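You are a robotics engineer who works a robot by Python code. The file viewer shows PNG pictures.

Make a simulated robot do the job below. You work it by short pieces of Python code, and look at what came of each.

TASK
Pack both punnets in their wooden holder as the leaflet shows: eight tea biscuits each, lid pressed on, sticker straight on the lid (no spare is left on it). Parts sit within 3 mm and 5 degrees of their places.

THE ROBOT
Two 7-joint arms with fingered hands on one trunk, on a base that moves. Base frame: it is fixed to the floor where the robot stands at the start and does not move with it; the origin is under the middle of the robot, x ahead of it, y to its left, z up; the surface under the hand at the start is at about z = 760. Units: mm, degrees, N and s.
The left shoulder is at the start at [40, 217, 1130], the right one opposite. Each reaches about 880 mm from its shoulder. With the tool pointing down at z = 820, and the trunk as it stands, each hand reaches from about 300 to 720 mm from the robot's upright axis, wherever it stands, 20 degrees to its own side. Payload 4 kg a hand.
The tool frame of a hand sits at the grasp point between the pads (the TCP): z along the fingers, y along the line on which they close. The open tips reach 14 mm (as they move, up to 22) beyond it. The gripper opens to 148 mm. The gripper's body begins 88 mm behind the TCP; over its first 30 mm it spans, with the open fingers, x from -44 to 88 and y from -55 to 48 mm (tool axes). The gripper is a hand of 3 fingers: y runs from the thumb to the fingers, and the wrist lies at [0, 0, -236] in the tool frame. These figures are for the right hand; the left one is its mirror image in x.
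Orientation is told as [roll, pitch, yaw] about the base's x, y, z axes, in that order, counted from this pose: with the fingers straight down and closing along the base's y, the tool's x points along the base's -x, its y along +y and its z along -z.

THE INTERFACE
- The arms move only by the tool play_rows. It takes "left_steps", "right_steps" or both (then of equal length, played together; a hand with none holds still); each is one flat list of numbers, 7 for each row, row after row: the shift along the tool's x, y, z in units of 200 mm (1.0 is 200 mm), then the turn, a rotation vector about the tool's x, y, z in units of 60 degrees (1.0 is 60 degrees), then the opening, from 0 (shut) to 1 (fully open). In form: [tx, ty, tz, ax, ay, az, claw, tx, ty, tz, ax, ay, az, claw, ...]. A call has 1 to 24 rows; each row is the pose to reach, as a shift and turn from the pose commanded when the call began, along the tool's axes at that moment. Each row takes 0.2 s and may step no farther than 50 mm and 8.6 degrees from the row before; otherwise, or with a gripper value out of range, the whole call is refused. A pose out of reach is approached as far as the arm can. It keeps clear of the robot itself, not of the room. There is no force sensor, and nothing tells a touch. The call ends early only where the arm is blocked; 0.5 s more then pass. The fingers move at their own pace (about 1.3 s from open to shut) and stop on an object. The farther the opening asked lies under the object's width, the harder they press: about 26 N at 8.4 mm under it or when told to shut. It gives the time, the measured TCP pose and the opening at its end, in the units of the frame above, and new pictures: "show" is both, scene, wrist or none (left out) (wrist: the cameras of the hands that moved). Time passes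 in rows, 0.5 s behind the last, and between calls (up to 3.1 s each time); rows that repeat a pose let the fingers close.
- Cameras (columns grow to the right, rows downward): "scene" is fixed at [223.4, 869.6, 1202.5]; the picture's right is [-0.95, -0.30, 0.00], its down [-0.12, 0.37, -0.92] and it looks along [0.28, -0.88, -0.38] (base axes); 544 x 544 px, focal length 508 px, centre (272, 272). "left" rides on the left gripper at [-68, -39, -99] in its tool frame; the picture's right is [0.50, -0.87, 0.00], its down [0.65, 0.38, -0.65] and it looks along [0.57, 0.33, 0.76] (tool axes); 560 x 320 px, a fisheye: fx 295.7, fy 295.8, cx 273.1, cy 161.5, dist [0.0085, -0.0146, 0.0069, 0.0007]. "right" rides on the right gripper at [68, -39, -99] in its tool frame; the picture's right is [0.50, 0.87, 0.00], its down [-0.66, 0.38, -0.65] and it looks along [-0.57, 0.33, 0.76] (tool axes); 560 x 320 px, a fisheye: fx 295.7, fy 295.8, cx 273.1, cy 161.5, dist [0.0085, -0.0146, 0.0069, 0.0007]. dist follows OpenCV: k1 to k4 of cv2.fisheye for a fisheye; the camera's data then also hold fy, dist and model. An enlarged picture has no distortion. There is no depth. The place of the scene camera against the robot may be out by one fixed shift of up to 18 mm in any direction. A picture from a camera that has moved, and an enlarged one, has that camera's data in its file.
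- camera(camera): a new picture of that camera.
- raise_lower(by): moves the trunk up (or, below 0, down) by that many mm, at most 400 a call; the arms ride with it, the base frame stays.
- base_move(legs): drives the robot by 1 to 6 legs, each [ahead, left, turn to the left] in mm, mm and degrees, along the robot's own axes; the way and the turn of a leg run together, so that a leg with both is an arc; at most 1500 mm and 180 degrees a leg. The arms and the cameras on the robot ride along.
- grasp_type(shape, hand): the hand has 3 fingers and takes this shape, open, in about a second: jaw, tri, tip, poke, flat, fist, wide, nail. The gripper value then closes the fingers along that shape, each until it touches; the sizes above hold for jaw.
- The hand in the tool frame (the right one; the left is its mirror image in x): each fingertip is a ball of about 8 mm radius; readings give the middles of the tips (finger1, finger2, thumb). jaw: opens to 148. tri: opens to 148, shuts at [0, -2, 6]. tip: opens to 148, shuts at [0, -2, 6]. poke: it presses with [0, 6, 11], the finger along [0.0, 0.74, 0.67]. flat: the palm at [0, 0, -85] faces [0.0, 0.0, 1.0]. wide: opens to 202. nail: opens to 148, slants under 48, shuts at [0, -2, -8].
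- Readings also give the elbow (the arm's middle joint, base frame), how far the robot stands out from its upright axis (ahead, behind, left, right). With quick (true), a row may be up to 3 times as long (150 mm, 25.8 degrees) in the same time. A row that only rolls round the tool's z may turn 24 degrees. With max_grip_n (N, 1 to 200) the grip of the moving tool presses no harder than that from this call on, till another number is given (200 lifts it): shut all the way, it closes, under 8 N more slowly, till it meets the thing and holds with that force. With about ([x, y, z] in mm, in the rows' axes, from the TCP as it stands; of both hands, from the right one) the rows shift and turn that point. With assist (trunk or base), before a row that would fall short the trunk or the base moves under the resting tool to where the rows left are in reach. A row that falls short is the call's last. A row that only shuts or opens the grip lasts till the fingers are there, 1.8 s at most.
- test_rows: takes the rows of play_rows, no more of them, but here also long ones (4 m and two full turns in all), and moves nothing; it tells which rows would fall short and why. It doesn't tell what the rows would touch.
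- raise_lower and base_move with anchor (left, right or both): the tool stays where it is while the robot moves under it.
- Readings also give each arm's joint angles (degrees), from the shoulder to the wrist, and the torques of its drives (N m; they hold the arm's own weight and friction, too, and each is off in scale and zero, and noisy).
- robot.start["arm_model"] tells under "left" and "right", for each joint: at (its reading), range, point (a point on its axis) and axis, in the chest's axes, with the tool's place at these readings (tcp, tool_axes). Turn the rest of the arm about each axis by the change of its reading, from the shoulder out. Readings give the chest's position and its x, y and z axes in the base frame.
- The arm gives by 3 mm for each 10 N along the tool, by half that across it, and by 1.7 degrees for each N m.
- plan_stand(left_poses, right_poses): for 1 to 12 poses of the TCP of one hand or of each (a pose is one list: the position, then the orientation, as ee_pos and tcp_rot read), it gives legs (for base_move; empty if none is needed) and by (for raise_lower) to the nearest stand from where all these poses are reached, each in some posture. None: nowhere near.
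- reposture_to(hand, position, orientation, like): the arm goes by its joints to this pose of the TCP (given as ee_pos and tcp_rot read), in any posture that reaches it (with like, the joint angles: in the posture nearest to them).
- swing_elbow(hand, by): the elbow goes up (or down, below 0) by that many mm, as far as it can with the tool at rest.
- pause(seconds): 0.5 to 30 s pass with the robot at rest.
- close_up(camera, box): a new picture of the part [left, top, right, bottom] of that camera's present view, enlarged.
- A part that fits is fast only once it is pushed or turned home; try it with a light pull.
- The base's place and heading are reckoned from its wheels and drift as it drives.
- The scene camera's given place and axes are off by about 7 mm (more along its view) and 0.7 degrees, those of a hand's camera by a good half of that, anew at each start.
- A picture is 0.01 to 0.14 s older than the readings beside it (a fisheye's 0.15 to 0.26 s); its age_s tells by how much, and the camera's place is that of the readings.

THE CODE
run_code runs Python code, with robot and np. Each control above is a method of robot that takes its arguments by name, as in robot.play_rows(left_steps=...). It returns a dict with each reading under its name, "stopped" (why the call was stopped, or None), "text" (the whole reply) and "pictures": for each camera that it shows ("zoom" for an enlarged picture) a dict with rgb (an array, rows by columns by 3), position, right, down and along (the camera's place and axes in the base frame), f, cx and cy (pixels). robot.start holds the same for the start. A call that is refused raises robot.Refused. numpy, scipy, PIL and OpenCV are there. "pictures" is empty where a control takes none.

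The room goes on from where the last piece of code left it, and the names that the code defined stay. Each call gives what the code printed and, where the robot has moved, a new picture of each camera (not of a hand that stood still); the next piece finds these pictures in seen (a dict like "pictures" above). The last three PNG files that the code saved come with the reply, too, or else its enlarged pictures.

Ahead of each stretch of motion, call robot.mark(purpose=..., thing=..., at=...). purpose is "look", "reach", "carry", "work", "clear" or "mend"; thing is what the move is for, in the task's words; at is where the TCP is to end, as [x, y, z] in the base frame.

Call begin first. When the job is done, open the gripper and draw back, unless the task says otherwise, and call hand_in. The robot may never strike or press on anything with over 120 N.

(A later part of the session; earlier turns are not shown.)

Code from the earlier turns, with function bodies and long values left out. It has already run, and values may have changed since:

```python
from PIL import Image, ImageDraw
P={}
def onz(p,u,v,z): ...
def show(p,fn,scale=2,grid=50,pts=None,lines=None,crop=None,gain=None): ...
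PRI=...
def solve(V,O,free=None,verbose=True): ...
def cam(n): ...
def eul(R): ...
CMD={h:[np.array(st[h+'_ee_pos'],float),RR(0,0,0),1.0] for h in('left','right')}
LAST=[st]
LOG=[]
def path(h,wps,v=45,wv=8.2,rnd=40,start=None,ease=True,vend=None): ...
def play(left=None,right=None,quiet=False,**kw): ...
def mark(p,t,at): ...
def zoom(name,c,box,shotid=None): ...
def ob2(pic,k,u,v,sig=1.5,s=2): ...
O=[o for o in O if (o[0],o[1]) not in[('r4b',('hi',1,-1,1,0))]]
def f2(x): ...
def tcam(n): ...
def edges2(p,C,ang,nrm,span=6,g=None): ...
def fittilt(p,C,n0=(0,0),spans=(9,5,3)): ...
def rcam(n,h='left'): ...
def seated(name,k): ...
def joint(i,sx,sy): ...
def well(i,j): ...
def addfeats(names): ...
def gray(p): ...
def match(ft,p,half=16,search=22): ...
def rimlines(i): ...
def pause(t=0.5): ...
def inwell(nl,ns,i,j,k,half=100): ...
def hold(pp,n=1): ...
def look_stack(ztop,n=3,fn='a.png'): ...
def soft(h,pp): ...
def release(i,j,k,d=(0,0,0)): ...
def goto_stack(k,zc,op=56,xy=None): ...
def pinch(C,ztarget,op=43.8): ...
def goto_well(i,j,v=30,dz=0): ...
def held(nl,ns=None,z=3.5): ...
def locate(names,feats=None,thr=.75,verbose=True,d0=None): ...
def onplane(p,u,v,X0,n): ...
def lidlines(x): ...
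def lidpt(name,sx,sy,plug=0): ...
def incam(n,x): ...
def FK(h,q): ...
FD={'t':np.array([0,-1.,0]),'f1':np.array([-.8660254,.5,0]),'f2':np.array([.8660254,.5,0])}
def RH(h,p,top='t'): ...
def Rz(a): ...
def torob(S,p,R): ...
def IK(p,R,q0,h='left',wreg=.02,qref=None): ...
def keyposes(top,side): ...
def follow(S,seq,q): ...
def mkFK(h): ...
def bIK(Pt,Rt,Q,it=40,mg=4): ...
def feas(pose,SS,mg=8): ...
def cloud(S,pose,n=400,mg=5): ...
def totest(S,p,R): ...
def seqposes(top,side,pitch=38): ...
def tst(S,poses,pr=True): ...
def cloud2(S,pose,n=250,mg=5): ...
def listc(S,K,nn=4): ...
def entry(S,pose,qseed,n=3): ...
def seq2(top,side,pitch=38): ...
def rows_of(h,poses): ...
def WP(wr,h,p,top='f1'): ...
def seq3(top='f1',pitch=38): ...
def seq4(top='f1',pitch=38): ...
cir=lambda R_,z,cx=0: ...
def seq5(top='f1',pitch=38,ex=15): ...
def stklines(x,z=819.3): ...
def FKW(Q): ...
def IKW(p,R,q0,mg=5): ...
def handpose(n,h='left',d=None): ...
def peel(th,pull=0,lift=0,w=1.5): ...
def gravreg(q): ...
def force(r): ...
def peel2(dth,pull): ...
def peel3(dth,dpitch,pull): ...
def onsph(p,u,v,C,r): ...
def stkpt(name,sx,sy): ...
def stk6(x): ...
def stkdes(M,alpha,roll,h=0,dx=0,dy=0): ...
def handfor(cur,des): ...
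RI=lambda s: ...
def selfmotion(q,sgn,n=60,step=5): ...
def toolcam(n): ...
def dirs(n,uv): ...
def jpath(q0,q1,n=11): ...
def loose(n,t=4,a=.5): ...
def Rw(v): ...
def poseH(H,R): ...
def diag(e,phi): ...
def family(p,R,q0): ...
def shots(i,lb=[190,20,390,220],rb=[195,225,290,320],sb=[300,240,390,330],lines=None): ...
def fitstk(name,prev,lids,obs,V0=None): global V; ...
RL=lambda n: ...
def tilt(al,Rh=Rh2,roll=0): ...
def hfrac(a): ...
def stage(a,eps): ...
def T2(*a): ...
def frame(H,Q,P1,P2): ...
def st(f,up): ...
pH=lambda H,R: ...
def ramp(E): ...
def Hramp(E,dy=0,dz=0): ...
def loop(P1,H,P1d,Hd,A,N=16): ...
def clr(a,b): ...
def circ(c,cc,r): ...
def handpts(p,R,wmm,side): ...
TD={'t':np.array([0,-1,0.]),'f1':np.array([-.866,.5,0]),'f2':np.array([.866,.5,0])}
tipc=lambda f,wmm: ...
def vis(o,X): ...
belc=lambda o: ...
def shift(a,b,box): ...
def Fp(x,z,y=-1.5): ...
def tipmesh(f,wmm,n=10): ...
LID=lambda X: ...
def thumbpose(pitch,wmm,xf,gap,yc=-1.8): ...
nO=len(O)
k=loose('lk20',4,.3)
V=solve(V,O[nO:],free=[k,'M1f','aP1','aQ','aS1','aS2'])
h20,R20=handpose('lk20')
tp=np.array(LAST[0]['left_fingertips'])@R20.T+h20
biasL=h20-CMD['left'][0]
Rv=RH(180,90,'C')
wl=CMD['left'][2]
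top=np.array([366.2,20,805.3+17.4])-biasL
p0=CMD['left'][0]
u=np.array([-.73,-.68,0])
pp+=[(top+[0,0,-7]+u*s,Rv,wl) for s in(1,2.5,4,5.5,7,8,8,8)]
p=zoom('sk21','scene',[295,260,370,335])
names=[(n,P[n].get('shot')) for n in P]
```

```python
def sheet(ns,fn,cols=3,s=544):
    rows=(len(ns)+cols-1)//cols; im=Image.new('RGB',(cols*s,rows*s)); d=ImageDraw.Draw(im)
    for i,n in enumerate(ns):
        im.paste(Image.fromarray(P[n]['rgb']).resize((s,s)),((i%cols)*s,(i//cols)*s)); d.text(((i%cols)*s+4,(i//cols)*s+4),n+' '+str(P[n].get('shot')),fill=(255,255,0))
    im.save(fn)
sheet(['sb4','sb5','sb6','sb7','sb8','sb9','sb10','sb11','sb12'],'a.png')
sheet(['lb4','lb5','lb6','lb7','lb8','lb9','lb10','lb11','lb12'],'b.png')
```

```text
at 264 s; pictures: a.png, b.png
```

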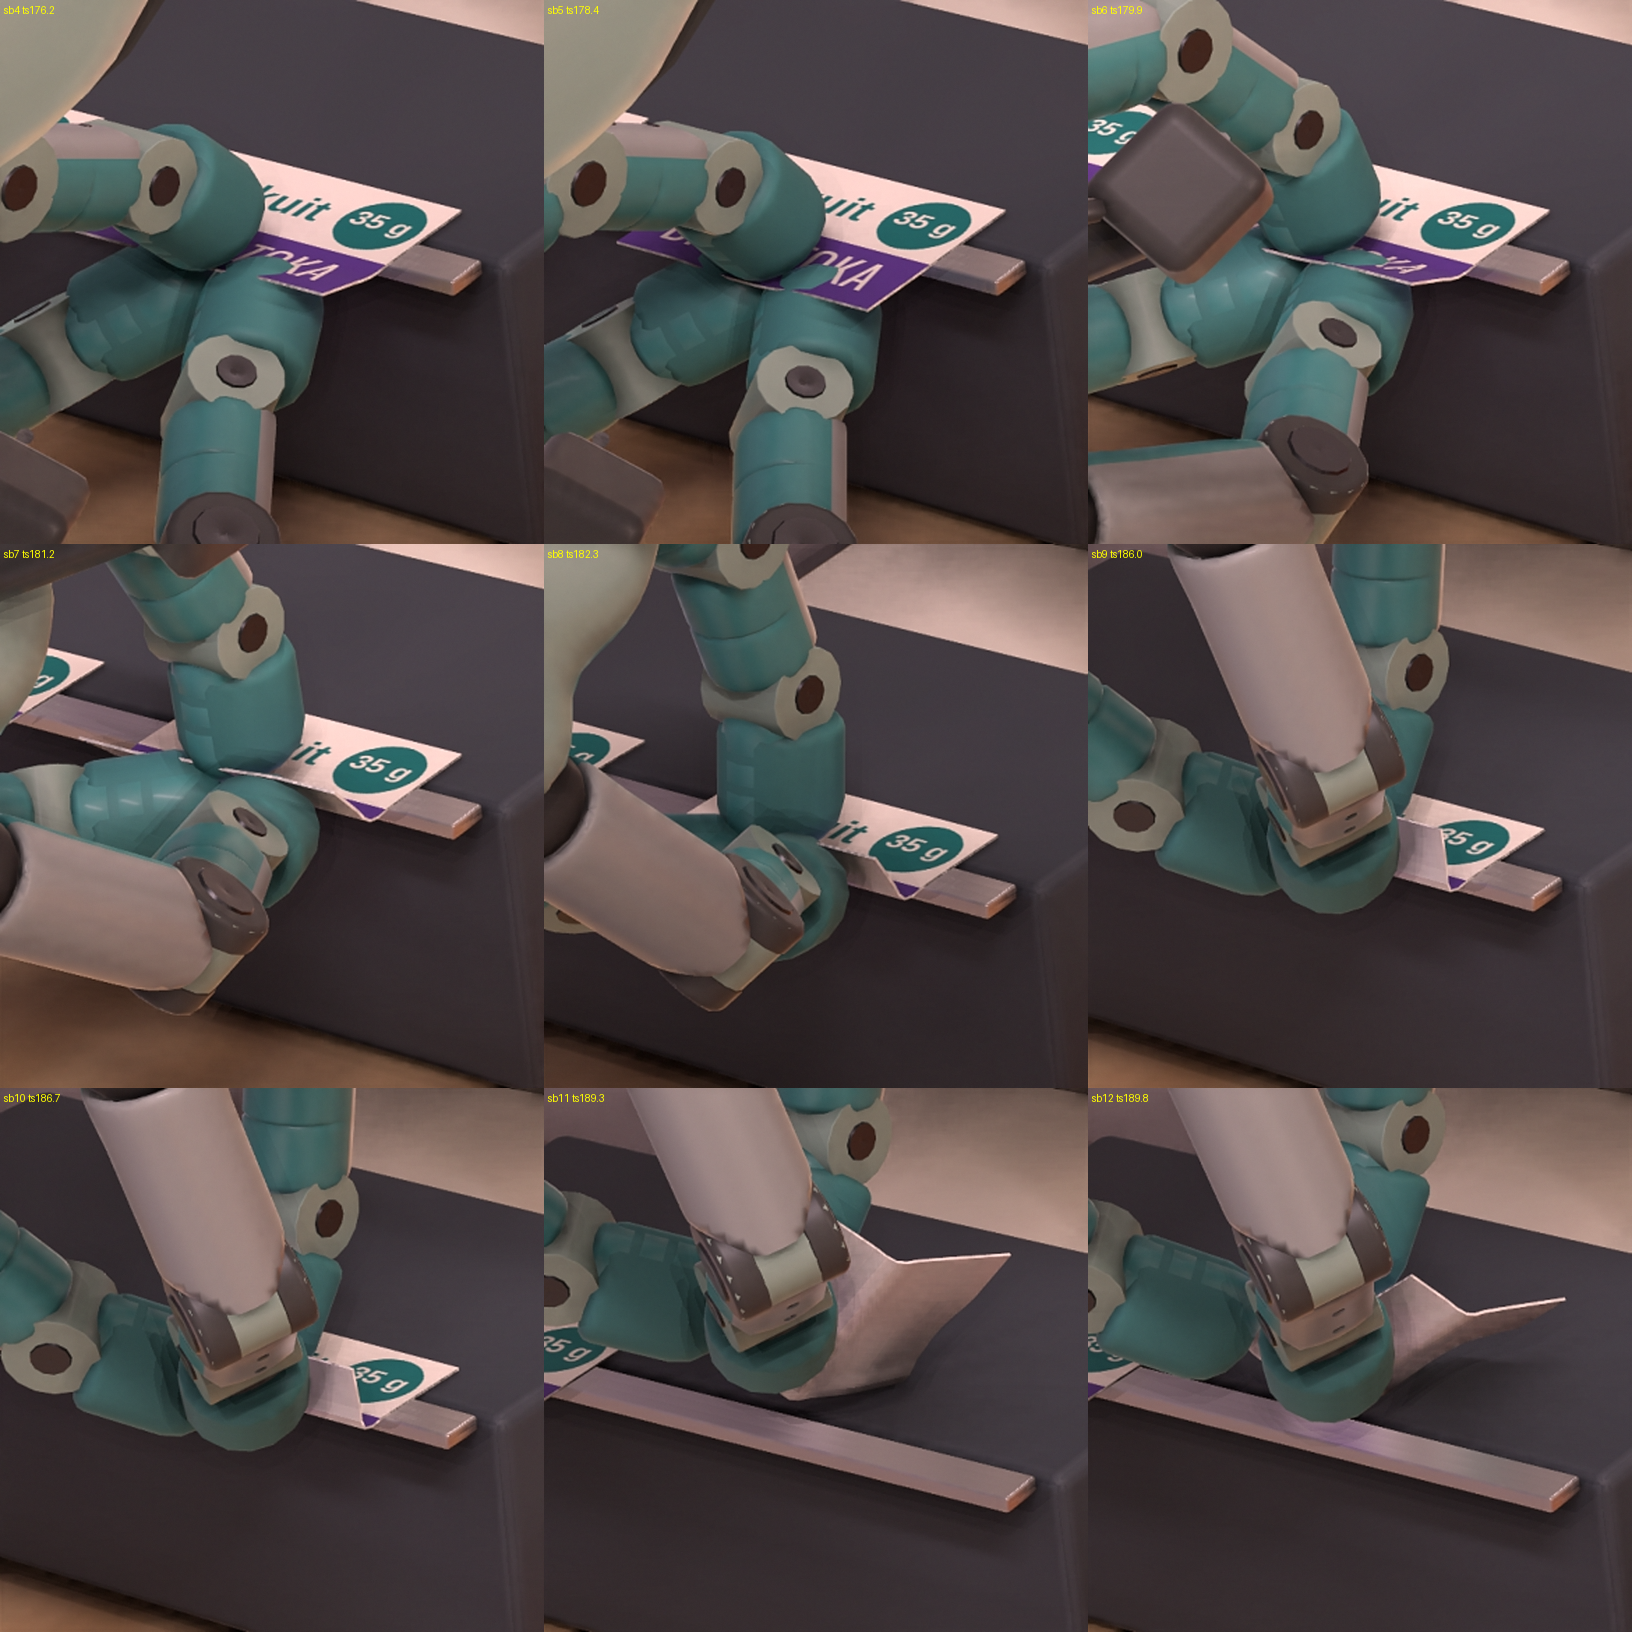

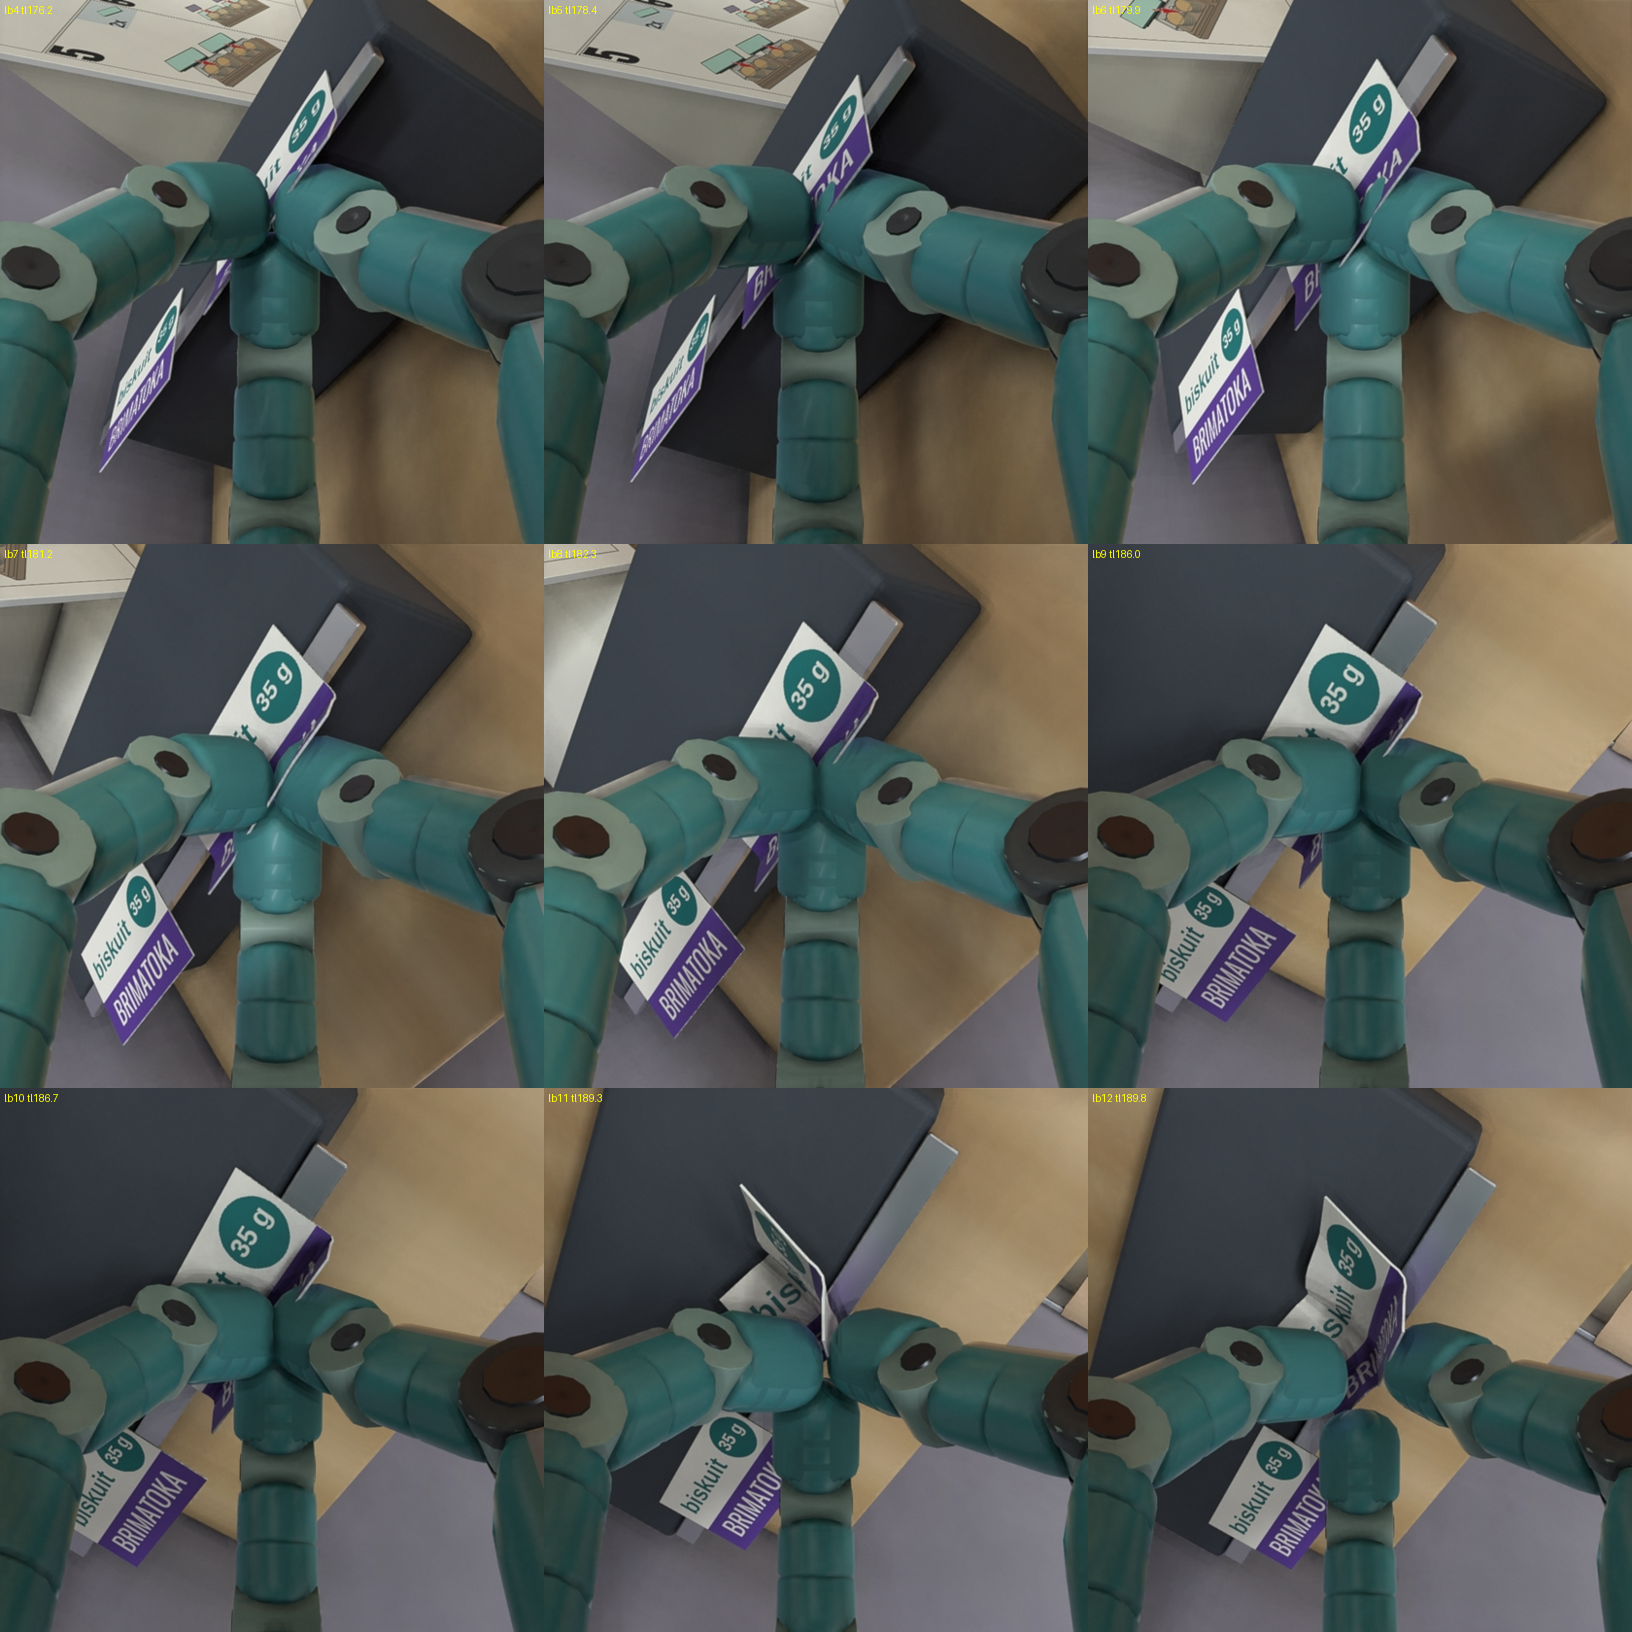

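```python
print(V['s2b'],V['stk'],V['z0'])
s2=V['s2b']; S2=lambda x,y,z=819.0:np.r_[s2[:2]+Rz(s2[2])[:2,:2]@[x,y],z]
RP=RH(-91,0,'mx'); pinP=np.array([0,6.3,6.4]); print(RP.round(2))
tgtP=S2(-21,12.6)-RP@pinP; print(tgtP)
BL=np.array([-2.6,.1,-2.4])
def track(pp,q0):
    q=np.array(q0,float); out=[]
    for p_,R_,_ in pp:
        q,e=IKW(np.array(p_)+[7,9,-3],R_,q); out.append((q.round(0),FKW(q)[2][0,3].round(0),round(float(e),1)))
    return out
p0=CMD['left'][0]; R0_=CMD['left'][1]
for name,Rm1,Rm2 in[('plus',Rz(35)@R0_,RH(-110,52,'mx'))]:
    pp=path('left',[(p0+[4,4,26],None,None),(np.array([420,110,900.]),Rm1,22),(np.array([560,330,915.]),Rm2,22),(np.array([675,415,865.]),RH(-93,8,'mx'),22),(tgtP-BL+[0,27,0],RP,22)],v=45,wv=8.2,rnd=60)
    print(len(pp))
    for x,t in zip(pp,track(pp,LAST[0]['left_joint angles'])): print(x[0].round(0),x[1][:,2].round(2),*t)
    r=robot.test_rows(left_steps=rows_of('left',pp[1::2][-23:]+[pp[-1]])); print(r['text'])
```

```text
[712.27 326.86  -3.85] [54.   35.84 59.66] [759.61]
[[ 0.    1.   -0.02]
 [ 0.   -0.02 -1.  ]
 [-1.    0.    0.  ]]
[685.98 347.35 819.  ]
26
[366.  16. 831.] [-0.  0. -1.] [  80.   26.  -92.  119. -135.  109.  132.] [ 557.  235. 1070.] 0.0
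[371.  26. 843.] [-0. -0. -1.] [  81.   28.  -90.  121. -135.  111.  137.] [ 561.  246. 1075.] 0.0
[386.  50. 862.] [-0. -0. -1.] [  82.   33.  -87.  125. -134.  114.  143.] [ 572.  274. 1083.] 0.0
[400.  75. 878.] [-0. -0. -1.] [  83.   38.  -85.  128. -133.  116.  148.] [ 580.  303. 1089.] 0.0
[411.  94. 887.] [-0. -0. -1.] [  82.   41.  -83.  130. -133.  118.  153.] [ 584.  326. 1092.] 0.0
[423. 113. 894.] [-0.02 -0.01 -1.  ] [  81.   46.  -80.  132. -131.  119.  158.] [ 586.  357. 1091.] 0.0
[435. 133. 900.] [-0.08 -0.04 -1.  ] [  79.   52.  -75.  132. -128.  117.  160.] [ 586.  397. 1086.] 0.0
[447. 153. 903.] [-0.12 -0.08 -0.99] [  76.   58.  -71.  132. -125.  114.  163.] [ 580.  437. 1083.] 0.0
[459. 171. 904.] [-0.17 -0.12 -0.98] [  73.   64.  -68.  132. -121.  111.  165.] [ 571.  475. 1081.] 0.0
[470. 189. 905.] [-0.2  -0.16 -0.97] [  65.   69.  -59.  131. -118.  109.  167.] [ 558.  509. 1073.] 0.0
[482. 207. 907.] [-0.23 -0.21 -0.95] [  48.   72.  -40.  129. -118.  112.  167.] [ 542.  536. 1053.] 0.0
[493. 225. 908.] [-0.25 -0.27 -0.93] [  30.   72.  -20.  128. -119.  115.  167.] [ 524.  559. 1034.] 0.0
[504. 243. 909.] [-0.27 -0.32 -0.91] [  15.   71.   -1.  126. -119.  118.  167.] [ 505.  577. 1016.] 0.0
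[516. 261. 910.] [-0.27 -0.38 -0.89] [   4.   68.   14.  124. -120.  121.  167.] [487. 591. 997.] 0.0
[527. 278. 911.] [-0.27 -0.43 -0.86] [  -4.   65.   24.  121. -122.  125.  167.] [469. 600. 980.] 0.0
[540. 297. 912.] [-0.26 -0.49 -0.84] [  -8.   62.   33.  118. -124.  129.  167.] [453. 606. 965.] 0.0
[554. 315. 911.] [-0.24 -0.54 -0.81] [ -11.   59.   39.  115. -127.  132.  167.] [440. 609. 951.] 0.0
[569. 332. 908.] [-0.21 -0.59 -0.78] [ -12.   56.   44.  111. -130.  135.  167.] [429. 609. 938.] 0.0
[585. 347. 903.] [-0.2  -0.7  -0.69] [ -13.   53.   48.  105. -127.  134.  162.] [414. 608. 922.] 0.0
[602. 361. 897.] [-0.18 -0.79 -0.59] [ -13.   50.   51.   97. -124.  133.  156.] [405. 604. 910.] 0.0
[622. 376. 888.] [-0.15 -0.87 -0.48] [ -12.   48.   52.   88. -121.  132.  151.] [402. 598. 902.] 0.0
[646. 393. 877.] [-0.12 -0.93 -0.35] [ -10.   49.   51.   75. -118.  131.  143.] [409. 593. 902.] 0.0
[667. 402. 863.] [-0.08 -0.97 -0.23] [  -6.   49.   49.   63. -114.  131.  136.] [420. 583. 902.] 0.0
[680. 399. 849.] [-0.04 -0.99 -0.11] [  -2.   48.   46.   53. -112.  132.  130.] [429. 568. 897.] 0.0
[685. 385. 833.] [-0.03 -1.   -0.04] [   1.   47.   44.   48. -111.  131.  126.] [435. 552. 890.] 0.0
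[689. 374. 821.] [-0.02 -1.   -0.  ] [   4.   46.   42.   44. -111.  131.  123.] [440. 542. 887.] 0.0
every row is in reach
left fingertips at the last pose, as now bent (base frame): [[697.0, 368.0, 835.0], [696.0, 368.0, 810.0], [673.0, 368.0, 822.0]]
at 264 s; pictures: scene
```

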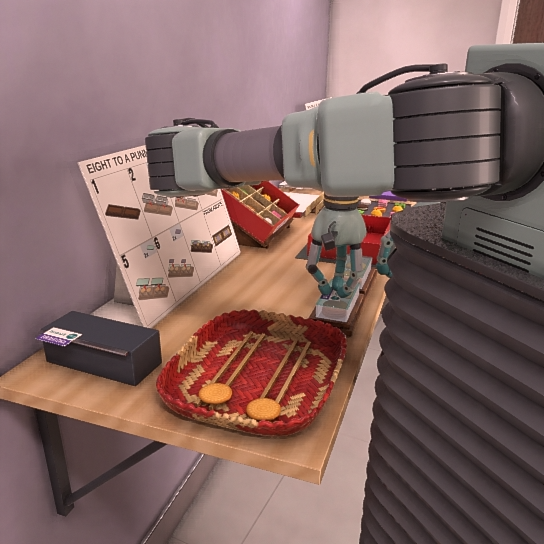

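```python
pp=path('left',[(p0+[4,4,26],None,None),(np.array([440,140,900.]),Rz(12)@R0_,22),(np.array([580,330,915.]),RH(-150,58,'mx'),22),(np.array([665,405,872.]),RH(-108,16,'mx'),22),(tgtP-BL+[0,30,4],RP,22),(tgtP-BL+[0,22,0],RP,22)],v=47,wv=8.3,rnd=50)
print(len(pp))
for x,t in zip(pp,track(pp,LAST[0]['left_joint angles'])):
    o=handpts(x[0],x[1],22,'left'); print(x[0].round(0),x[1][:,2].round(2),*t,'maxx',(o[:,0]+o[:,3]).max().round(),'minz',(o[:,2]-o[:,3]).min().round(),'wrist',o[39,:3].round())
r=robot.test_rows(left_steps=rows_of('left',pp[1::2][-23:]+[pp[-1]])); print(r['text'])
```

```text
30
[366.  16. 831.] [-0.  0. -1.] [  81.   26.  -92.  119. -135.  109.  132.] [ 557.  236. 1071.] 0.0 maxx 426.0 minz 815.0 wrist [ 366.   16. 1067.]
[376.  33. 848.] [-0.  0. -1.] [  82.   30.  -90.  122. -134.  111.  133.] [ 566.  254. 1081.] 0.0 maxx 435.0 minz 832.0 wrist [ 376.   33. 1084.]
[399.  70. 867.] [-0.  0. -1.] [  84.   37.  -89.  127. -132.  112.  133.] [ 579.  298. 1094.] 0.0 maxx 456.0 minz 851.0 wrist [ 399.   70. 1103.]
[417. 101. 882.] [-0.  0. -1.] [  85.   43.  -88.  131. -130.  113.  133.] [ 586.  338. 1104.] 0.0 maxx 472.0 minz 866.0 wrist [ 417.  101. 1118.]
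[430. 123. 890.] [-0.  0. -1.] [  86.   48.  -87.  133. -129.  114.  133.] [ 588.  366. 1110.] 0.0 maxx 484.0 minz 874.0 wrist [ 430.  123. 1126.]
[444. 144. 897.] [-0.04  0.   -1.  ] [  86.   53.  -85.  132. -126.  114.  133.] [ 587.  400. 1111.] 0.0 maxx 503.0 minz 881.0 wrist [ 453.  143. 1133.]
[459. 165. 901.] [-0.09  0.01 -1.  ] [  85.   58.  -83.  131. -123.  113.  133.] [ 583.  434. 1111.] 0.0 maxx 530.0 minz 884.0 wrist [ 480.  164. 1136.]
[473. 185. 904.] [-0.14  0.   -0.99] [  84.   63.  -81.  129. -120.  113.  133.] [ 577.  465. 1110.] 0.0 maxx 556.0 minz 886.0 wrist [ 506.  185. 1137.]
[485. 201. 905.] [-0.19 -0.01 -0.98] [  83.   67.  -80.  126. -117.  112.  133.] [ 570.  488. 1110.] 0.0 maxx 579.0 minz 887.0 wrist [ 529.  203. 1136.]
[496. 217. 906.] [-0.24 -0.03 -0.97] [  82.   71.  -79.  124. -114.  112.  134.] [ 562.  510. 1110.] 0.0 maxx 602.0 minz 887.0 wrist [ 552.  223. 1135.]
[508. 233. 907.] [-0.28 -0.05 -0.96] [  81.   74.  -79.  121. -111.  111.  134.] [ 553.  530. 1111.] 0.0 maxx 624.0 minz 888.0 wrist [ 574.  244. 1134.]
[520. 248. 909.] [-0.32 -0.07 -0.94] [  80.   77.  -78.  117. -108.  111.  135.] [ 544.  548. 1112.] 0.0 maxx 646.0 minz 888.0 wrist [ 596.  266. 1131.]
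[532. 264. 910.] [-0.36 -0.1  -0.93] [  80.   80.  -78.  114. -106.  111.  135.] [ 536.  563. 1114.] 0.0 maxx 666.0 minz 889.0 wrist [ 616.  289. 1129.]
[543. 280. 911.] [-0.39 -0.14 -0.91] [  79.   82.  -78.  110. -103.  111.  135.] [ 527.  576. 1116.] 0.0 maxx 686.0 minz 889.0 wrist [ 636.  313. 1126.]
[554. 295. 912.] [-0.42 -0.18 -0.89] [  78.   85.  -78.  106. -101.  111.  136.] [ 520.  587. 1117.] 0.0 maxx 703.0 minz 889.0 wrist [ 653.  337. 1122.]
[565. 308. 912.] [-0.44 -0.22 -0.87] [ 77.  86. -79. 103. -98. 111. 137.] [ 513.  596. 1119.] 0.0 maxx 719.0 minz 888.0 wrist [ 669.  359. 1118.]
[575. 321. 911.] [-0.46 -0.26 -0.85] [ 77.  88. -79.  99. -96. 110. 139.] [ 508.  603. 1120.] 0.0 maxx 733.0 minz 886.0 wrist [ 683.  382. 1112.]
[586. 333. 909.] [-0.48 -0.35 -0.81] [ 75.  90. -80.  94. -89. 108. 136.] [ 500.  612. 1121.] 0.0 maxx 749.0 minz 883.0 wrist [ 699.  416. 1099.]
[597. 344. 905.] [-0.49 -0.45 -0.75] [ 73.  91. -82.  88. -82. 106. 132.] [ 495.  619. 1122.] 0.0 maxx 762.0 minz 879.0 wrist [ 712.  449. 1082.]
[608. 355. 900.] [-0.49 -0.54 -0.69] [ 71.  92. -84.  83. -75. 104. 128.] [ 492.  622. 1121.] 0.0 maxx 774.0 minz 874.0 wrist [ 724.  482. 1063.]
[619. 365. 895.] [-0.48 -0.62 -0.62] [ 69.  92. -87.  77. -67. 104. 124.] [ 491.  622. 1119.] 0.0 maxx 782.0 minz 866.0 wrist [ 732.  512. 1042.]
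[630. 374. 890.] [-0.45 -0.7  -0.55] [ 67.  91. -90.  71. -60. 104. 119.] [ 493.  621. 1116.] 0.0 maxx 787.0 minz 858.0 wrist [ 737.  539. 1020.]
[642. 384. 883.] [-0.42 -0.77 -0.47] [ 64.  90. -93.  64. -52. 107. 113.] [ 498.  615. 1108.] 0.0 maxx 792.0 minz 848.0 wrist [742. 567. 995.]
[653. 391. 875.] [-0.38 -0.84 -0.4 ] [ 60.  87. -96.  57. -44. 110. 108.] [ 504.  606. 1098.] 0.0 maxx 793.0 minz 838.0 wrist [743. 589. 969.]
[663. 395. 867.] [-0.33 -0.89 -0.32] [ 56.  85. -99.  51. -35. 114. 103.] [ 509.  597. 1086.] 0.0 maxx 790.0 minz 825.0 wrist [740. 605. 942.]
[670. 395. 859.] [-0.26 -0.94 -0.23] [  51.   83. -101.   48.  -26.  116.   99.] [ 512.  591. 1072.] 0.0 maxx 781.0 minz 812.0 wrist [731. 616. 914.]
[676. 392. 850.] [-0.18 -0.97 -0.15] [  46.   81. -102.   47.  -16.  117.   95.] [ 512.  587. 1059.] 0.0 maxx 767.0 minz 798.0 wrist [717. 621. 886.]
[685. 380. 831.] [-0.09 -0.99 -0.07] [  40.   77. -103.   44.   -6.  118.   91.] [ 514.  575. 1034.] 0.0 maxx 757.0 minz 775.0 wrist [707. 615. 848.]
[688. 374. 824.] [-0.03 -1.   -0.01] [  37.   75. -102.   44.    1.  118.   89.] [ 512.  572. 1023.] 0.0 maxx 745.0 minz 765.0 wrist [695. 610. 827.]
[689. 369. 821.] [-0.02 -1.    0.  ] [  37.   75. -102.   45.    2.  117.   89.] [ 512.  570. 1021.] 0.0 maxx 743.0 minz 762.0 wrist [693. 605. 821.]
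every row is in reach
left fingertips at the last pose, as now bent (base frame): [[697.0, 363.0, 835.0], [696.0, 363.0, 810.0], [673.0, 363.0, 822.0]]
at 264 s; pictures: scene
```

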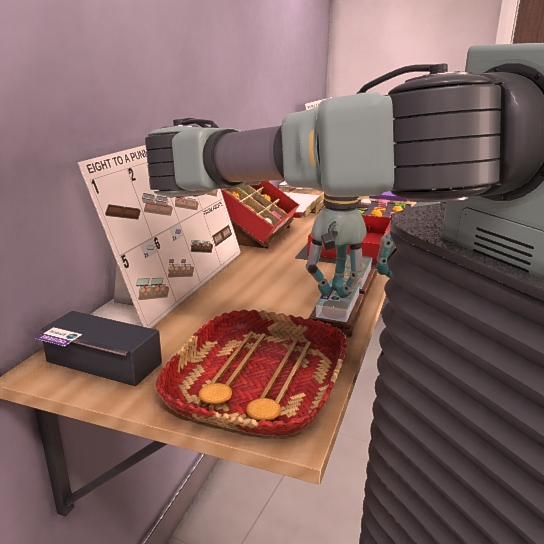

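```python
import inspect
print(FD, TD)
r=robot.camera(camera='scene'); P['sN']=r['pictures']['scene']
show(P['sN'],'a.png',scale=2,grid=100)
zoom('sN1','scene',[30,285,165,400]); show(P['sN1'],'b.png',scale=2,grid=50)
zoom('sN2','scene',[300,240,390,330]); show(P['sN2'],'c.png',scale=2,grid=50)
print([k for k in V])
```

```text
{'t': array([ 0., -1.,  0.]), 'f1': array([-0.87,  0.5 ,  0.  ]), 'f2': array([0.87, 0.5 , 0.  ]), 'mx': array([-1.,  0.,  0.]), 'px': array([1., 0., 0.]), 'B': array([-0.5 , -0.87,  0.  ]), 'C': array([-0.5 ,  0.87,  0.  ]), 'one': array([ 0.87, -0.5 ,  0.  ])} {'t': array([ 0., -1.,  0.]), 'f1': array([-0.87,  0.5 ,  0.  ]), 'f2': array([0.87, 0.5 , 0.  ])}
['s', 'r', 'l', 'z0', 'pun', 'p1', 'p2', 'lid', 'l1', 'l2', 'h', 'hd', 'hb', 'stk', 's1', 's2', 'ba', 'bb', 'be', 'bf', 'tc', 'k1', 'n_tr3.8', 'q1', 'n_tr11.9', 'n_tr17.8', 'q2', 'n_tr22.0', 'w1', 'w2', 'n_tl35.6', 'n_tr35.6', 'n_tl28.6', 'n_tl36.4', 'n_tl36.9', 'n_tl39.1', 'n_tl46.8', 'n_tl48.1', 'n_tl54.9', 'n_tl64.8', 'n_tl75.1', 'n_tl86.1', 'n_tl76.9', 'n_tl98.4', 'n_tl100.5', 'n_tl111.5', 'n_tl112.9', 'n_tr117.4', 'plug', 'L1', 'n_tr125.2', 'L1b', 'n_tr126.9', 'L2', 'n_tr144.7', 'M1', 'M2', 'n_tl171.0', 'n_tl162.7', 'n_tl176.2', 'n_tl174.6', 'n_tl181.2', 'n_tl179.9', 's1b', 's2b', 'n_tl189.3', 'st1', 'st2', 'H1', 'n_tl193', 'H2', 'n_tl198.9', 'H3', 'n_tl205.9', 'n_tl211.0', 'n_tr211.0', 'H4', 'n_tr213.2', 'n_tl213.2', 'H5', 'n_tr216.3', 'n_tl216.3', 'n_tr219.8', 'n_tl219.8', 'H6', 'n_tr221.9', 'n_tl221.9', 'H7', 'n_tr225.5', 'n_tl225.5', 'H8', 'n_tr227.6', 'n_tl227.6', 'H9', 'n_tr231.9', 'n_tl231.9', 'H10', 'M1b', 'n_tr236.7', 'n_tl236.7', 'M1c', 'n_tr244.2', 'n_tl244.2', 'M1d', 'cH', 'cP2', 'n_tl251.4', 'n_tr251.4', 'M1e', 'cP2b', 'cMid', 'n_tl255.1', 'n_tr255.1', 'M1f', 'aP1', 'aQ', 'aS1',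 'aS2', 'n_tl260.2']
at 264 s; pictures: a.png, b.png, c.png
```

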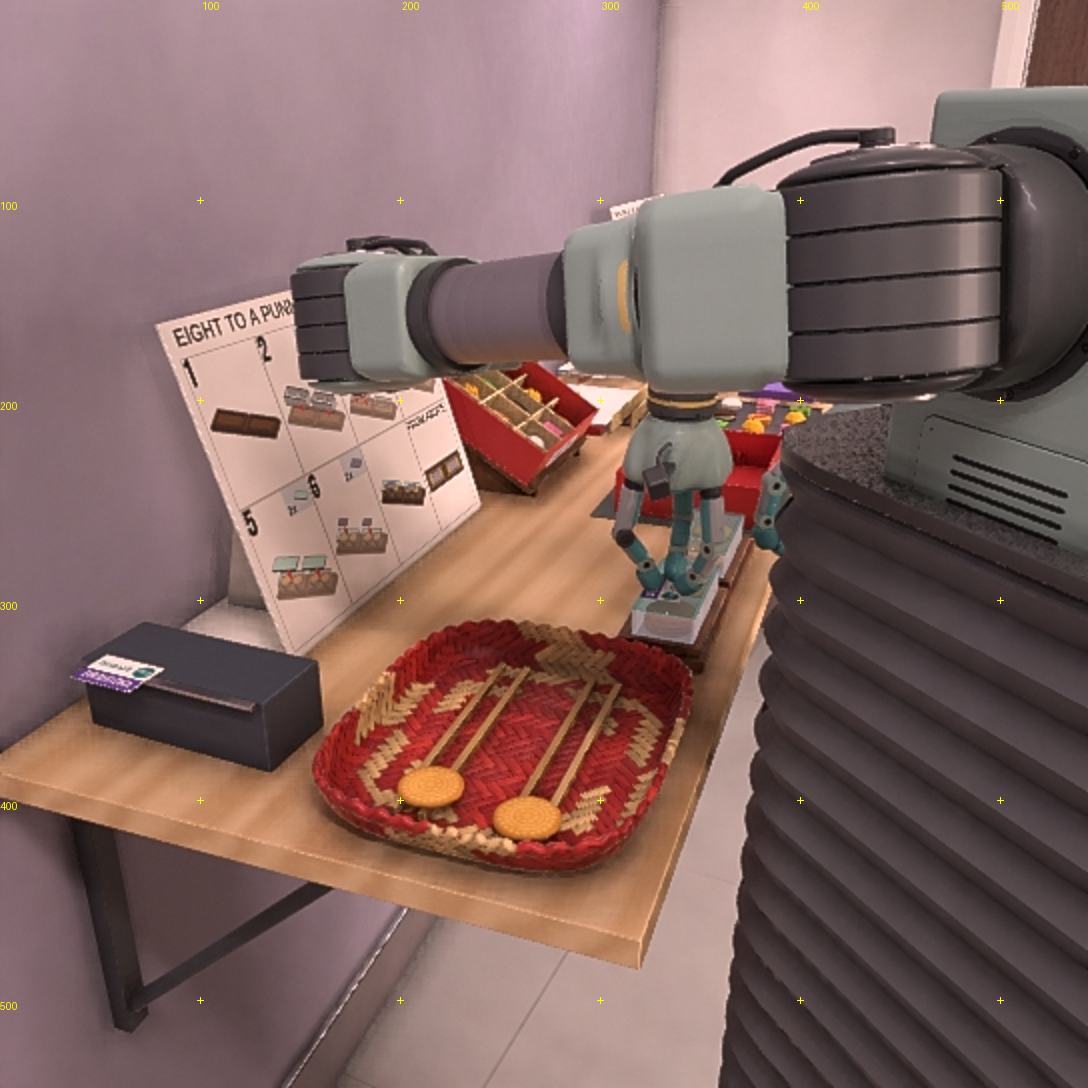

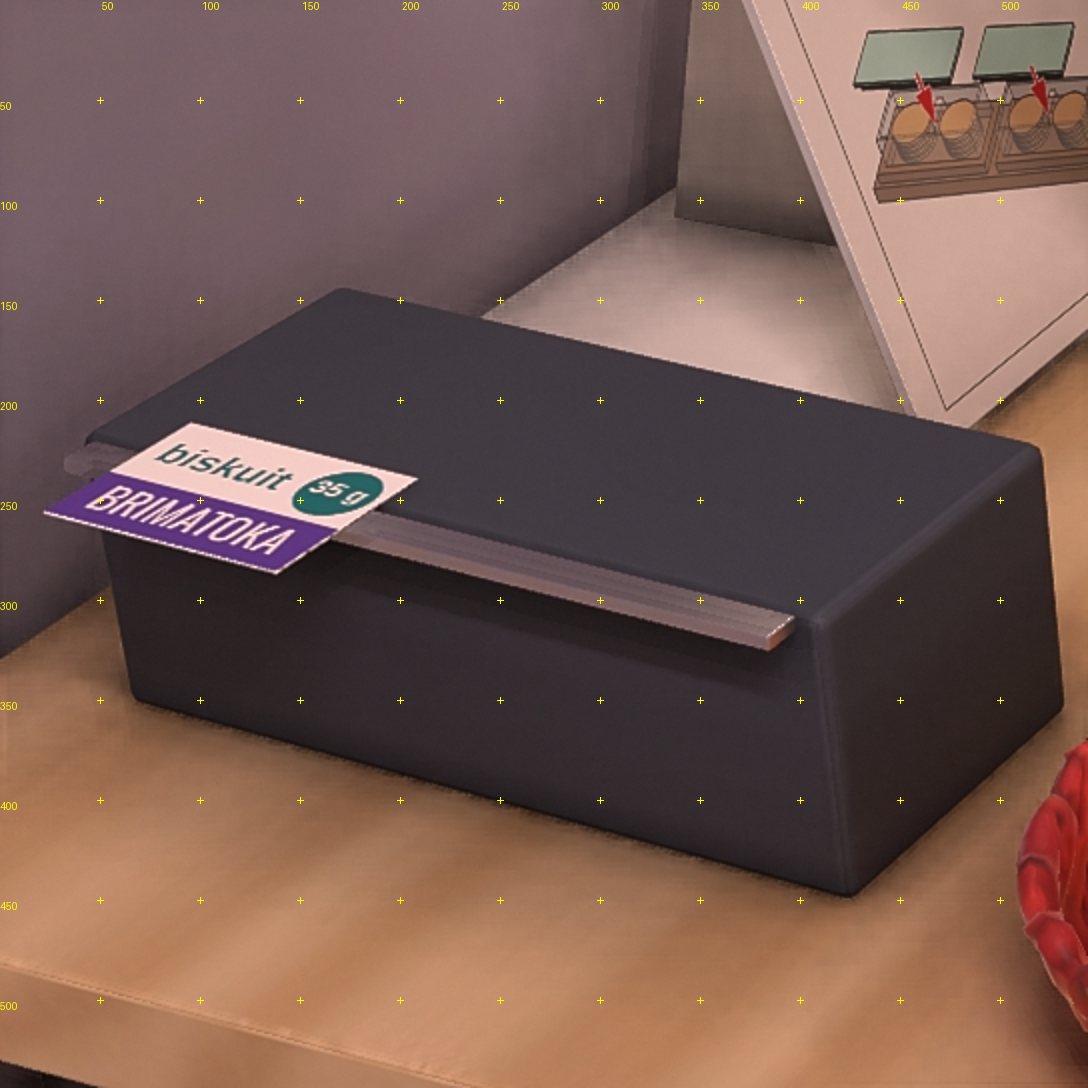

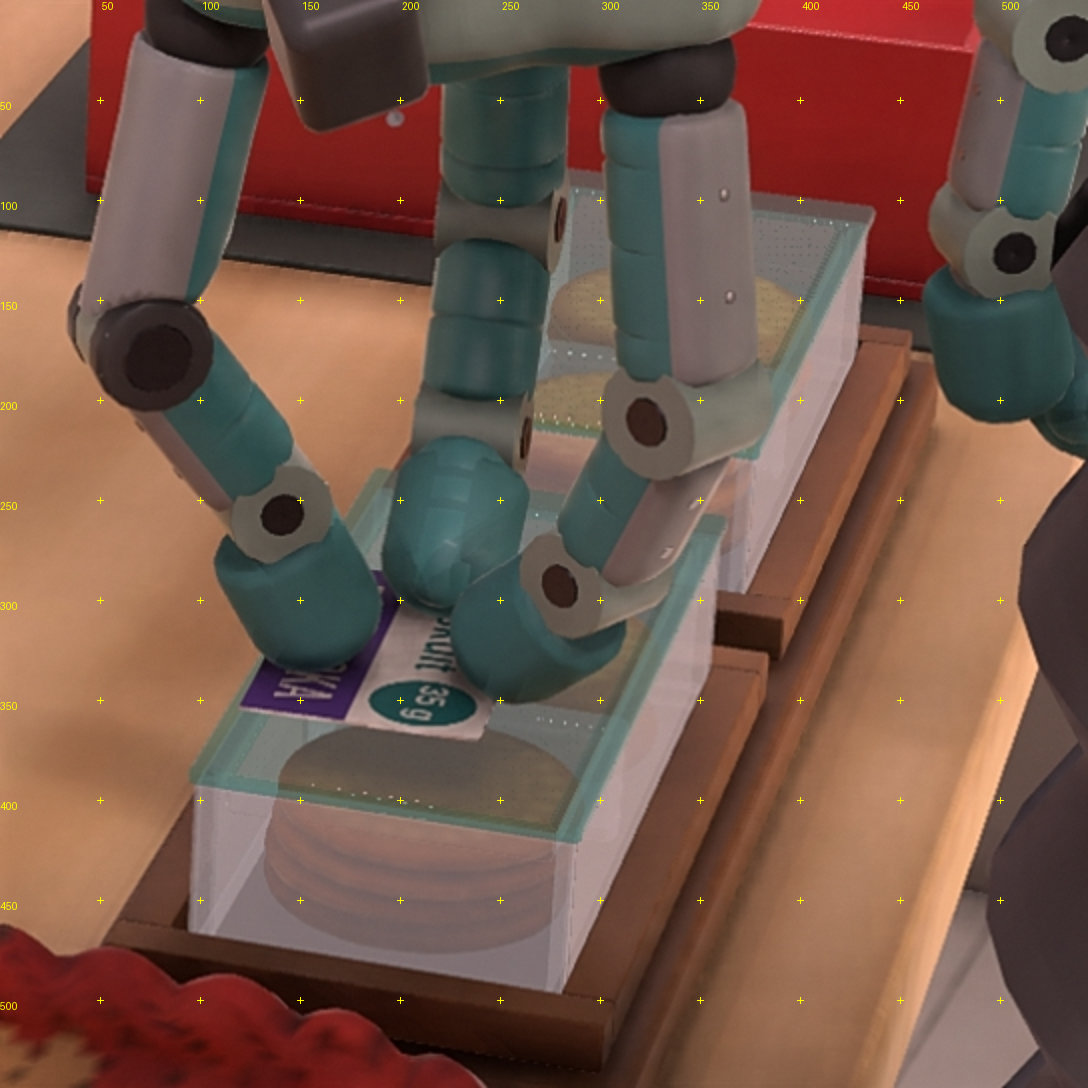

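```python
p0,R0_,_=CMD['left']
RP=RH(-91,0,'mx'); print(tgtP,BL)
def chk(pp,q0,side='left'):
    tr=track(pp,q0)
    for (p_,R_,w_),t_ in zip(pp,tr):
        hp=handpts(np.array(p_),R_,w_*148,side)
        print(np.round(p_).astype(int),'maxx %.0f minz %.0f'%((hp[:,0]+hp[:,3]).max(),(hp[:,2]-hp[:,3]).min()),'wrist',hp[-3,:3].round(0),t_[0].astype(int),t_[2])
wps=[(p0+[4,4,26],None,None),((430,140,900),Rz(12)@R0_,18),((535,320,915),RH(-147,58,'mx'),22),((640,405,872),RH(-103,16,'mx'),22),(tgtP-BL+[0,32,4],RP,22),(tgtP-BL+[0,22,0],RP,22)]
pp=path('left',wps)
print(len(pp)); chk(pp,LAST[0]['left_joint angles'])
```

```text
[685.98 347.35 819.  ] [-2.6  0.1 -2.4]
28
[366  17 832] maxx 423 minz 816 wrist [ 366.   17. 1068.] [  81   26  -92  119 -135  109  132] 0.0
[378  39 851] maxx 434 minz 835 wrist [ 378.   39. 1087.] [  82   31  -90  123 -134  111  133] 0.0
[397  76 869] maxx 452 minz 853 wrist [ 397.   76. 1105.] [  84   38  -89  129 -132  112  134] 0.0
[414 109 885] maxx 468 minz 869 wrist [ 414.  109. 1121.] [  85   44  -87  132 -130  114  134] 0.0
[425 130 894] maxx 477 minz 878 wrist [ 427.  130. 1130.] [  86   49  -86  134 -128  114  135] 0.0
[437 151 899] maxx 501 minz 883 wrist [ 451.  151. 1135.] [  85   54  -83  134 -125  114  136] 0.0
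[449 173 903] maxx 526 minz 886 wrist [ 476.  173. 1137.] [  84   60  -81  133 -121  113  137] 0.0
[459 189 904] maxx 548 minz 887 wrist [ 498.  192. 1137.] [  82   64  -79  131 -118  112  139] 0.0
[468 205 905] maxx 569 minz 887 wrist [ 519.  211. 1136.] [  81   68  -78  129 -115  111  140] 0.0
[477 221 907] maxx 589 minz 888 wrist [ 539.  232. 1134.] [  79   72  -76  127 -112  110  142] 0.0
[487 237 908] maxx 609 minz 888 wrist [ 559.  255. 1132.] [  78   76  -76  125 -108  108  143] 0.0
[496 253 909] maxx 627 minz 889 wrist [ 577.  278. 1130.] [  77   80  -75  122 -105  107  144] 0.0
[505 269 911] maxx 644 minz 889 wrist [ 594.  303. 1127.] [  75   83  -75  119 -102  106  146] 0.0
[514 285 912] maxx 660 minz 889 wrist [ 610.  329. 1123.] [ 74  86 -75 117 -98 105 147] 0.0
[524 300 913] maxx 675 minz 889 wrist [ 625.  354. 1119.] [ 74  89 -75 113 -95 103 149] 0.0
[534 314 912] maxx 689 minz 887 wrist [ 639.  379. 1113.] [ 73  92 -76 110 -92 102 150] 0.0
[546 327 909] maxx 703 minz 884 wrist [ 653.  414. 1100.] [ 71  95 -78 106 -85  98 148] 0.0
[558 339 905] maxx 717 minz 879 wrist [ 667.  450. 1083.] [ 70  97 -81 101 -77  94 143] 0.0
[572 350 900] maxx 728 minz 873 wrist [ 678.  484. 1062.] [ 69  98 -85  95 -68  92 138] 0.0
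[585 360 895] maxx 736 minz 865 wrist [ 686.  517. 1040.] [ 68  98 -89  89 -60  90 133] 0.0
[598 371 889] maxx 741 minz 857 wrist [ 691.  547. 1016.] [ 67  98 -94  84 -51  91 127] 0.0
[612 382 884] maxx 744 minz 849 wrist [694. 575. 991.] [ 66  97 -99  78 -42  92 120] 0.0
[628 392 876] maxx 747 minz 838 wrist [697. 600. 964.] [  65   95 -104   71  -32   96  113] 0.0
[643 396 866] maxx 747 minz 822 wrist [697. 616. 934.] [  62   91 -110   64  -22  100  107] 0.0
[658 395 855] maxx 744 minz 805 wrist [694. 624. 899.] [  58   87 -115   58  -11  106   98] 0.0
[679 384 835] maxx 747 minz 779 wrist [697. 618. 854.] [  51   79 -118   49    0  116   89] 0.0
[688 376 825] maxx 744 minz 765 wrist [694. 612. 827.] [  46   74 -118   44    6  121   85] 0.0
[689 369 821] maxx 743 minz 762 wrist [693. 605. 821.] [  46   74 -118   45    7  120   85] 0.0
at 264 s; pictures: none, as the robot has not moved
```

```python
for uv in [(0,387.5),(160,428),(320,470)]: print(onz(cam('sN'),*uv,760).round(1))
print(V['z0'])
for r,c in LOG:
    if 165<r['t']<200: print(r['t'],np.round(c['left'][0],1),eul(c['left'][1]).round(0) if hasattr(eul(c['left'][1]),'round') else eul(c['left'][1]),round(c['left'][2]*148,1),r['left_ee_pos'],r['left_width'], 'zaxis',c['left'][1][:,2].round(2),'yaxis',c['left'][1][:,1].round(2))
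hp=handpts(tgtP,RP,22,'left'); print(hp[np.argsort(hp[:,2]-hp[:,3])[:8]].round(0))
print([k for k in P if k[0]=='l'][-60:])
```

```text
[770.9 393.  760. ]
[509.3 396.  760. ]
[297.2 400.7 760. ]
[759.61]
167.9 [485.4 233.1 962.3] [ 97.  11. 116.] 39.0 [484.8, 232.7, 961.5] 38.1 zaxis [-0.9  -0.42  0.13] yaxis [0.03 0.22 0.98]
171.0 [646.4 362.4 816.5] [ 90. -60. 175.] 22.0 [644.5, 361.7, 815.4] 20.5 zaxis [-0.09 -1.    0.  ] yaxis [ 0.86 -0.08  0.5 ]
174.6 [647.1 337.2 818.4] [ 89. -60. 175.] 3.5 [644.4, 336.5, 818.3] 6.1 zaxis [-0.09 -1.   -0.01] yaxis [ 0.86 -0.08  0.5 ]
176.2 [647.7 344.2 821.4] [ 89. -60. 175.] 3.5 [645.4, 340.0, 820.1] 3.4 zaxis [-0.09 -1.   -0.01] yaxis [ 0.86 -0.08  0.5 ]
178.4 [646.6 335.6 818.4] [ 89. -60. 175.] 1.5 [645.3, 336.1, 817.7] 10.1 zaxis [-0.09 -1.   -0.01] yaxis [ 0.86 -0.08  0.5 ]
179.9 [646.6 336.  823.1] [  53.  -54. -154.] 1.5 [646.0, 336.9, 821.9] 9.6 zaxis [-0.09 -0.93 -0.35] yaxis [ 0.85 -0.25  0.47]
181.2 [646.9 338.6 831.3] [  34.  -44. -139.] 1.5 [645.2, 334.6, 828.1] 7.0 zaxis [-0.08 -0.8  -0.59] yaxis [ 0.84 -0.38  0.4 ]
182.3 [646.8 338.1 836.9] [  24.  -35. -133.] 1.5 [645.2, 335.7, 832.0] 4.1 zaxis [-0.06 -0.66 -0.75] yaxis [ 0.83 -0.45  0.33]
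186.0 [646.  329.  839.4] [   7.  -13. -126.] 1.5 [644.0, 329.4, 836.9] 4.1 zaxis [-0.03 -0.25 -0.97] yaxis [ 0.82 -0.56  0.12]
186.7 [646.  329.  839.4] [   7.  -13. -126.] 1.5 [644.0, 329.1, 837.0] 4.2 zaxis [-0.03 -0.25 -0.97] yaxis [ 0.82 -0.56  0.12]
189.3 [646.  334.  851.4] [   7.  -13. -126.] 22.0 [645.6, 333.0, 850.9] 18.7 zaxis [-0.03 -0.25 -0.97] yaxis [ 0.82 -0.56  0.12]
189.8 [646.  334.  851.4] [   7.  -13. -126.] 22.0 [645.7, 333.1, 850.6] 15.7 zaxis [-0.03 -0.25 -0.97] yaxis [ 0.82 -0.56  0.12]
191.6 [646.  346.  881.4] [   7.  -13. -126.] 30.0 [645.8, 345.0, 880.4] 30.9 zaxis [-0.03 -0.25 -0.97] yaxis [ 0.82 -0.56  0.12]
195.9 [622. 300. 922.] [  7. -13. 180.] 30.0 [620.0, 298.8, 921.6] 31.0 zaxis [-0.22 -0.13 -0.97] yaxis [ 0.02 -0.99  0.12]
198.9 [622. 300. 922.] [  7. -13. 180.] 30.0 [620.0, 299.3, 921.3] 31.1 zaxis [-0.22 -0.13 -0.97] yaxis [ 0.02 -0.99  0.12]
[[714. 395. 771.  12.]
 [714. 395. 771.  12.]
 [712. 410. 776.  12.]
 [712. 382. 776.  11.]
 [709. 424. 781.  13.]
 [690. 583. 819.  50.]
 [688. 462. 819.  50.]
 [709. 370. 780.  11.]]
['lma', 'lme', 'lmf', 'lw4', 'lne', 'lnf', 'loa', 'loe', 'lof', 'lw4b', 'lpe', 'lpf', 'lk0', 'lc1', 'lb1', 'lb2', 'lb2a', 'lb2b', 'lb3', 'lb4', 'lb4a', 'lb4b', 'lb5', 'lb5b', 'lb6', 'lb7', 'lb7a', 'lb8', 'lb8a', 'lb9', 'lb10', 'lb11', 'lb11a', 'lb12', 'lb13', 'lb13b', 'lb14', 'lb15', 'lk4', 'lk5', 'lk6', 'lk8', 'lk9', 'lk10', 'lk11', 'lk12', 'lk13', 'lk14', 'lk15', 'lk15b', 'lk16', 'lk17', 'lk17b', 'lk18', 'lk19', 'lk19b', 'lk20', 'lk20b', 'lk20c', 'lk21']
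at 264 s; pictures: none, as the robot has not moved
```

```python
RP=RH(-92,6,'mx')
pinT=np.array([0,6.3,6.4])   # pair pinch point in the tool frame
tg=S2(-21,12.6,819.1); tgtP=tg-RP@pinT; print(tg,tgtP)
wps=[(p0+[4,4,26],None,None),((430,140,900),Rz(12)@R0_,18),((535,320,915),RH(-147,58,'mx'),22),((642,402,872),RH(-103,18,'mx'),22),(tgtP-BL+[0,34,6],RP,22),(tgtP-BL+[0,24,1.5],RP,22)]
pp=path('left',wps); pp=soft('left',pp)
chk(pp[-8:],track(pp[:-8],LAST[0]['left_joint angles'])[-1][0])
mark('reach','sticker 2',tgtP)
play(left=pp)
zoom('lS1','left',[190,40,390,240]); show(P['lS1'],'a.png',scale=2,grid=50)
zoom('sS1','scene',[10,300,110,400]); show(P['sS1'],'b.png',scale=2,grid=50)
zoom('sS1l','scene',[300,240,390,330]); show(P['sS1l'],'c.png',scale=2,grid=50)
```

```text
[692.16 340.84 819.1 ] [686.09 347.42 819.77]
[624 387 879] maxx 748 minz 843 wrist [698. 586. 981.] [  66   96 -101   74  -38   93  119] 0.0
[640 394 870] maxx 750 minz 830 wrist [700. 606. 953.] [  64   93 -106   68  -28   96  113] 0.0
[656 394 859] maxx 748 minz 814 wrist [698. 618. 922.] [  61   90 -112   62  -17  100  106] 0.0
[676 387 840] maxx 750 minz 790 wrist [700. 618. 882.] [  56   83 -116   54   -5  106   97] 0.0
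[688 378 827] maxx 748 minz 773 wrist [698. 613. 854.] [  51   79 -117   50    3  111   92] 0.0
[689 373 825] maxx 747 minz 770 wrist [697. 608. 849.] [  51   78 -117   50    4  110   92] 0.0
[689 371 824] maxx 747 minz 769 wrist [697. 606. 848.] [  51   78 -117   50    4  109   92] 0.0
[689 371 824] maxx 747 minz 769 wrist [697. 606. 848.] [  51   78 -117   50    4  109   92] 0.0
left t 272.2 pos [688.1, 371.1, 823.0] err [-0.59 -0.22 -0.67] rot [-2.5, -83.8, -89.5] w 21.5 tips [[-16.5, 9.2, 5.9], [15.9, 9.9, 6.4], [-0.3, -19.3, 6.8]] q [47.8, 77.3, -114.8, 49.3, 3.6, 110.6, 92.2] elb [505.0, 564.4, 1053.2]
at 272 s; pictures: scene, left, a.png, b.png, c.png
```

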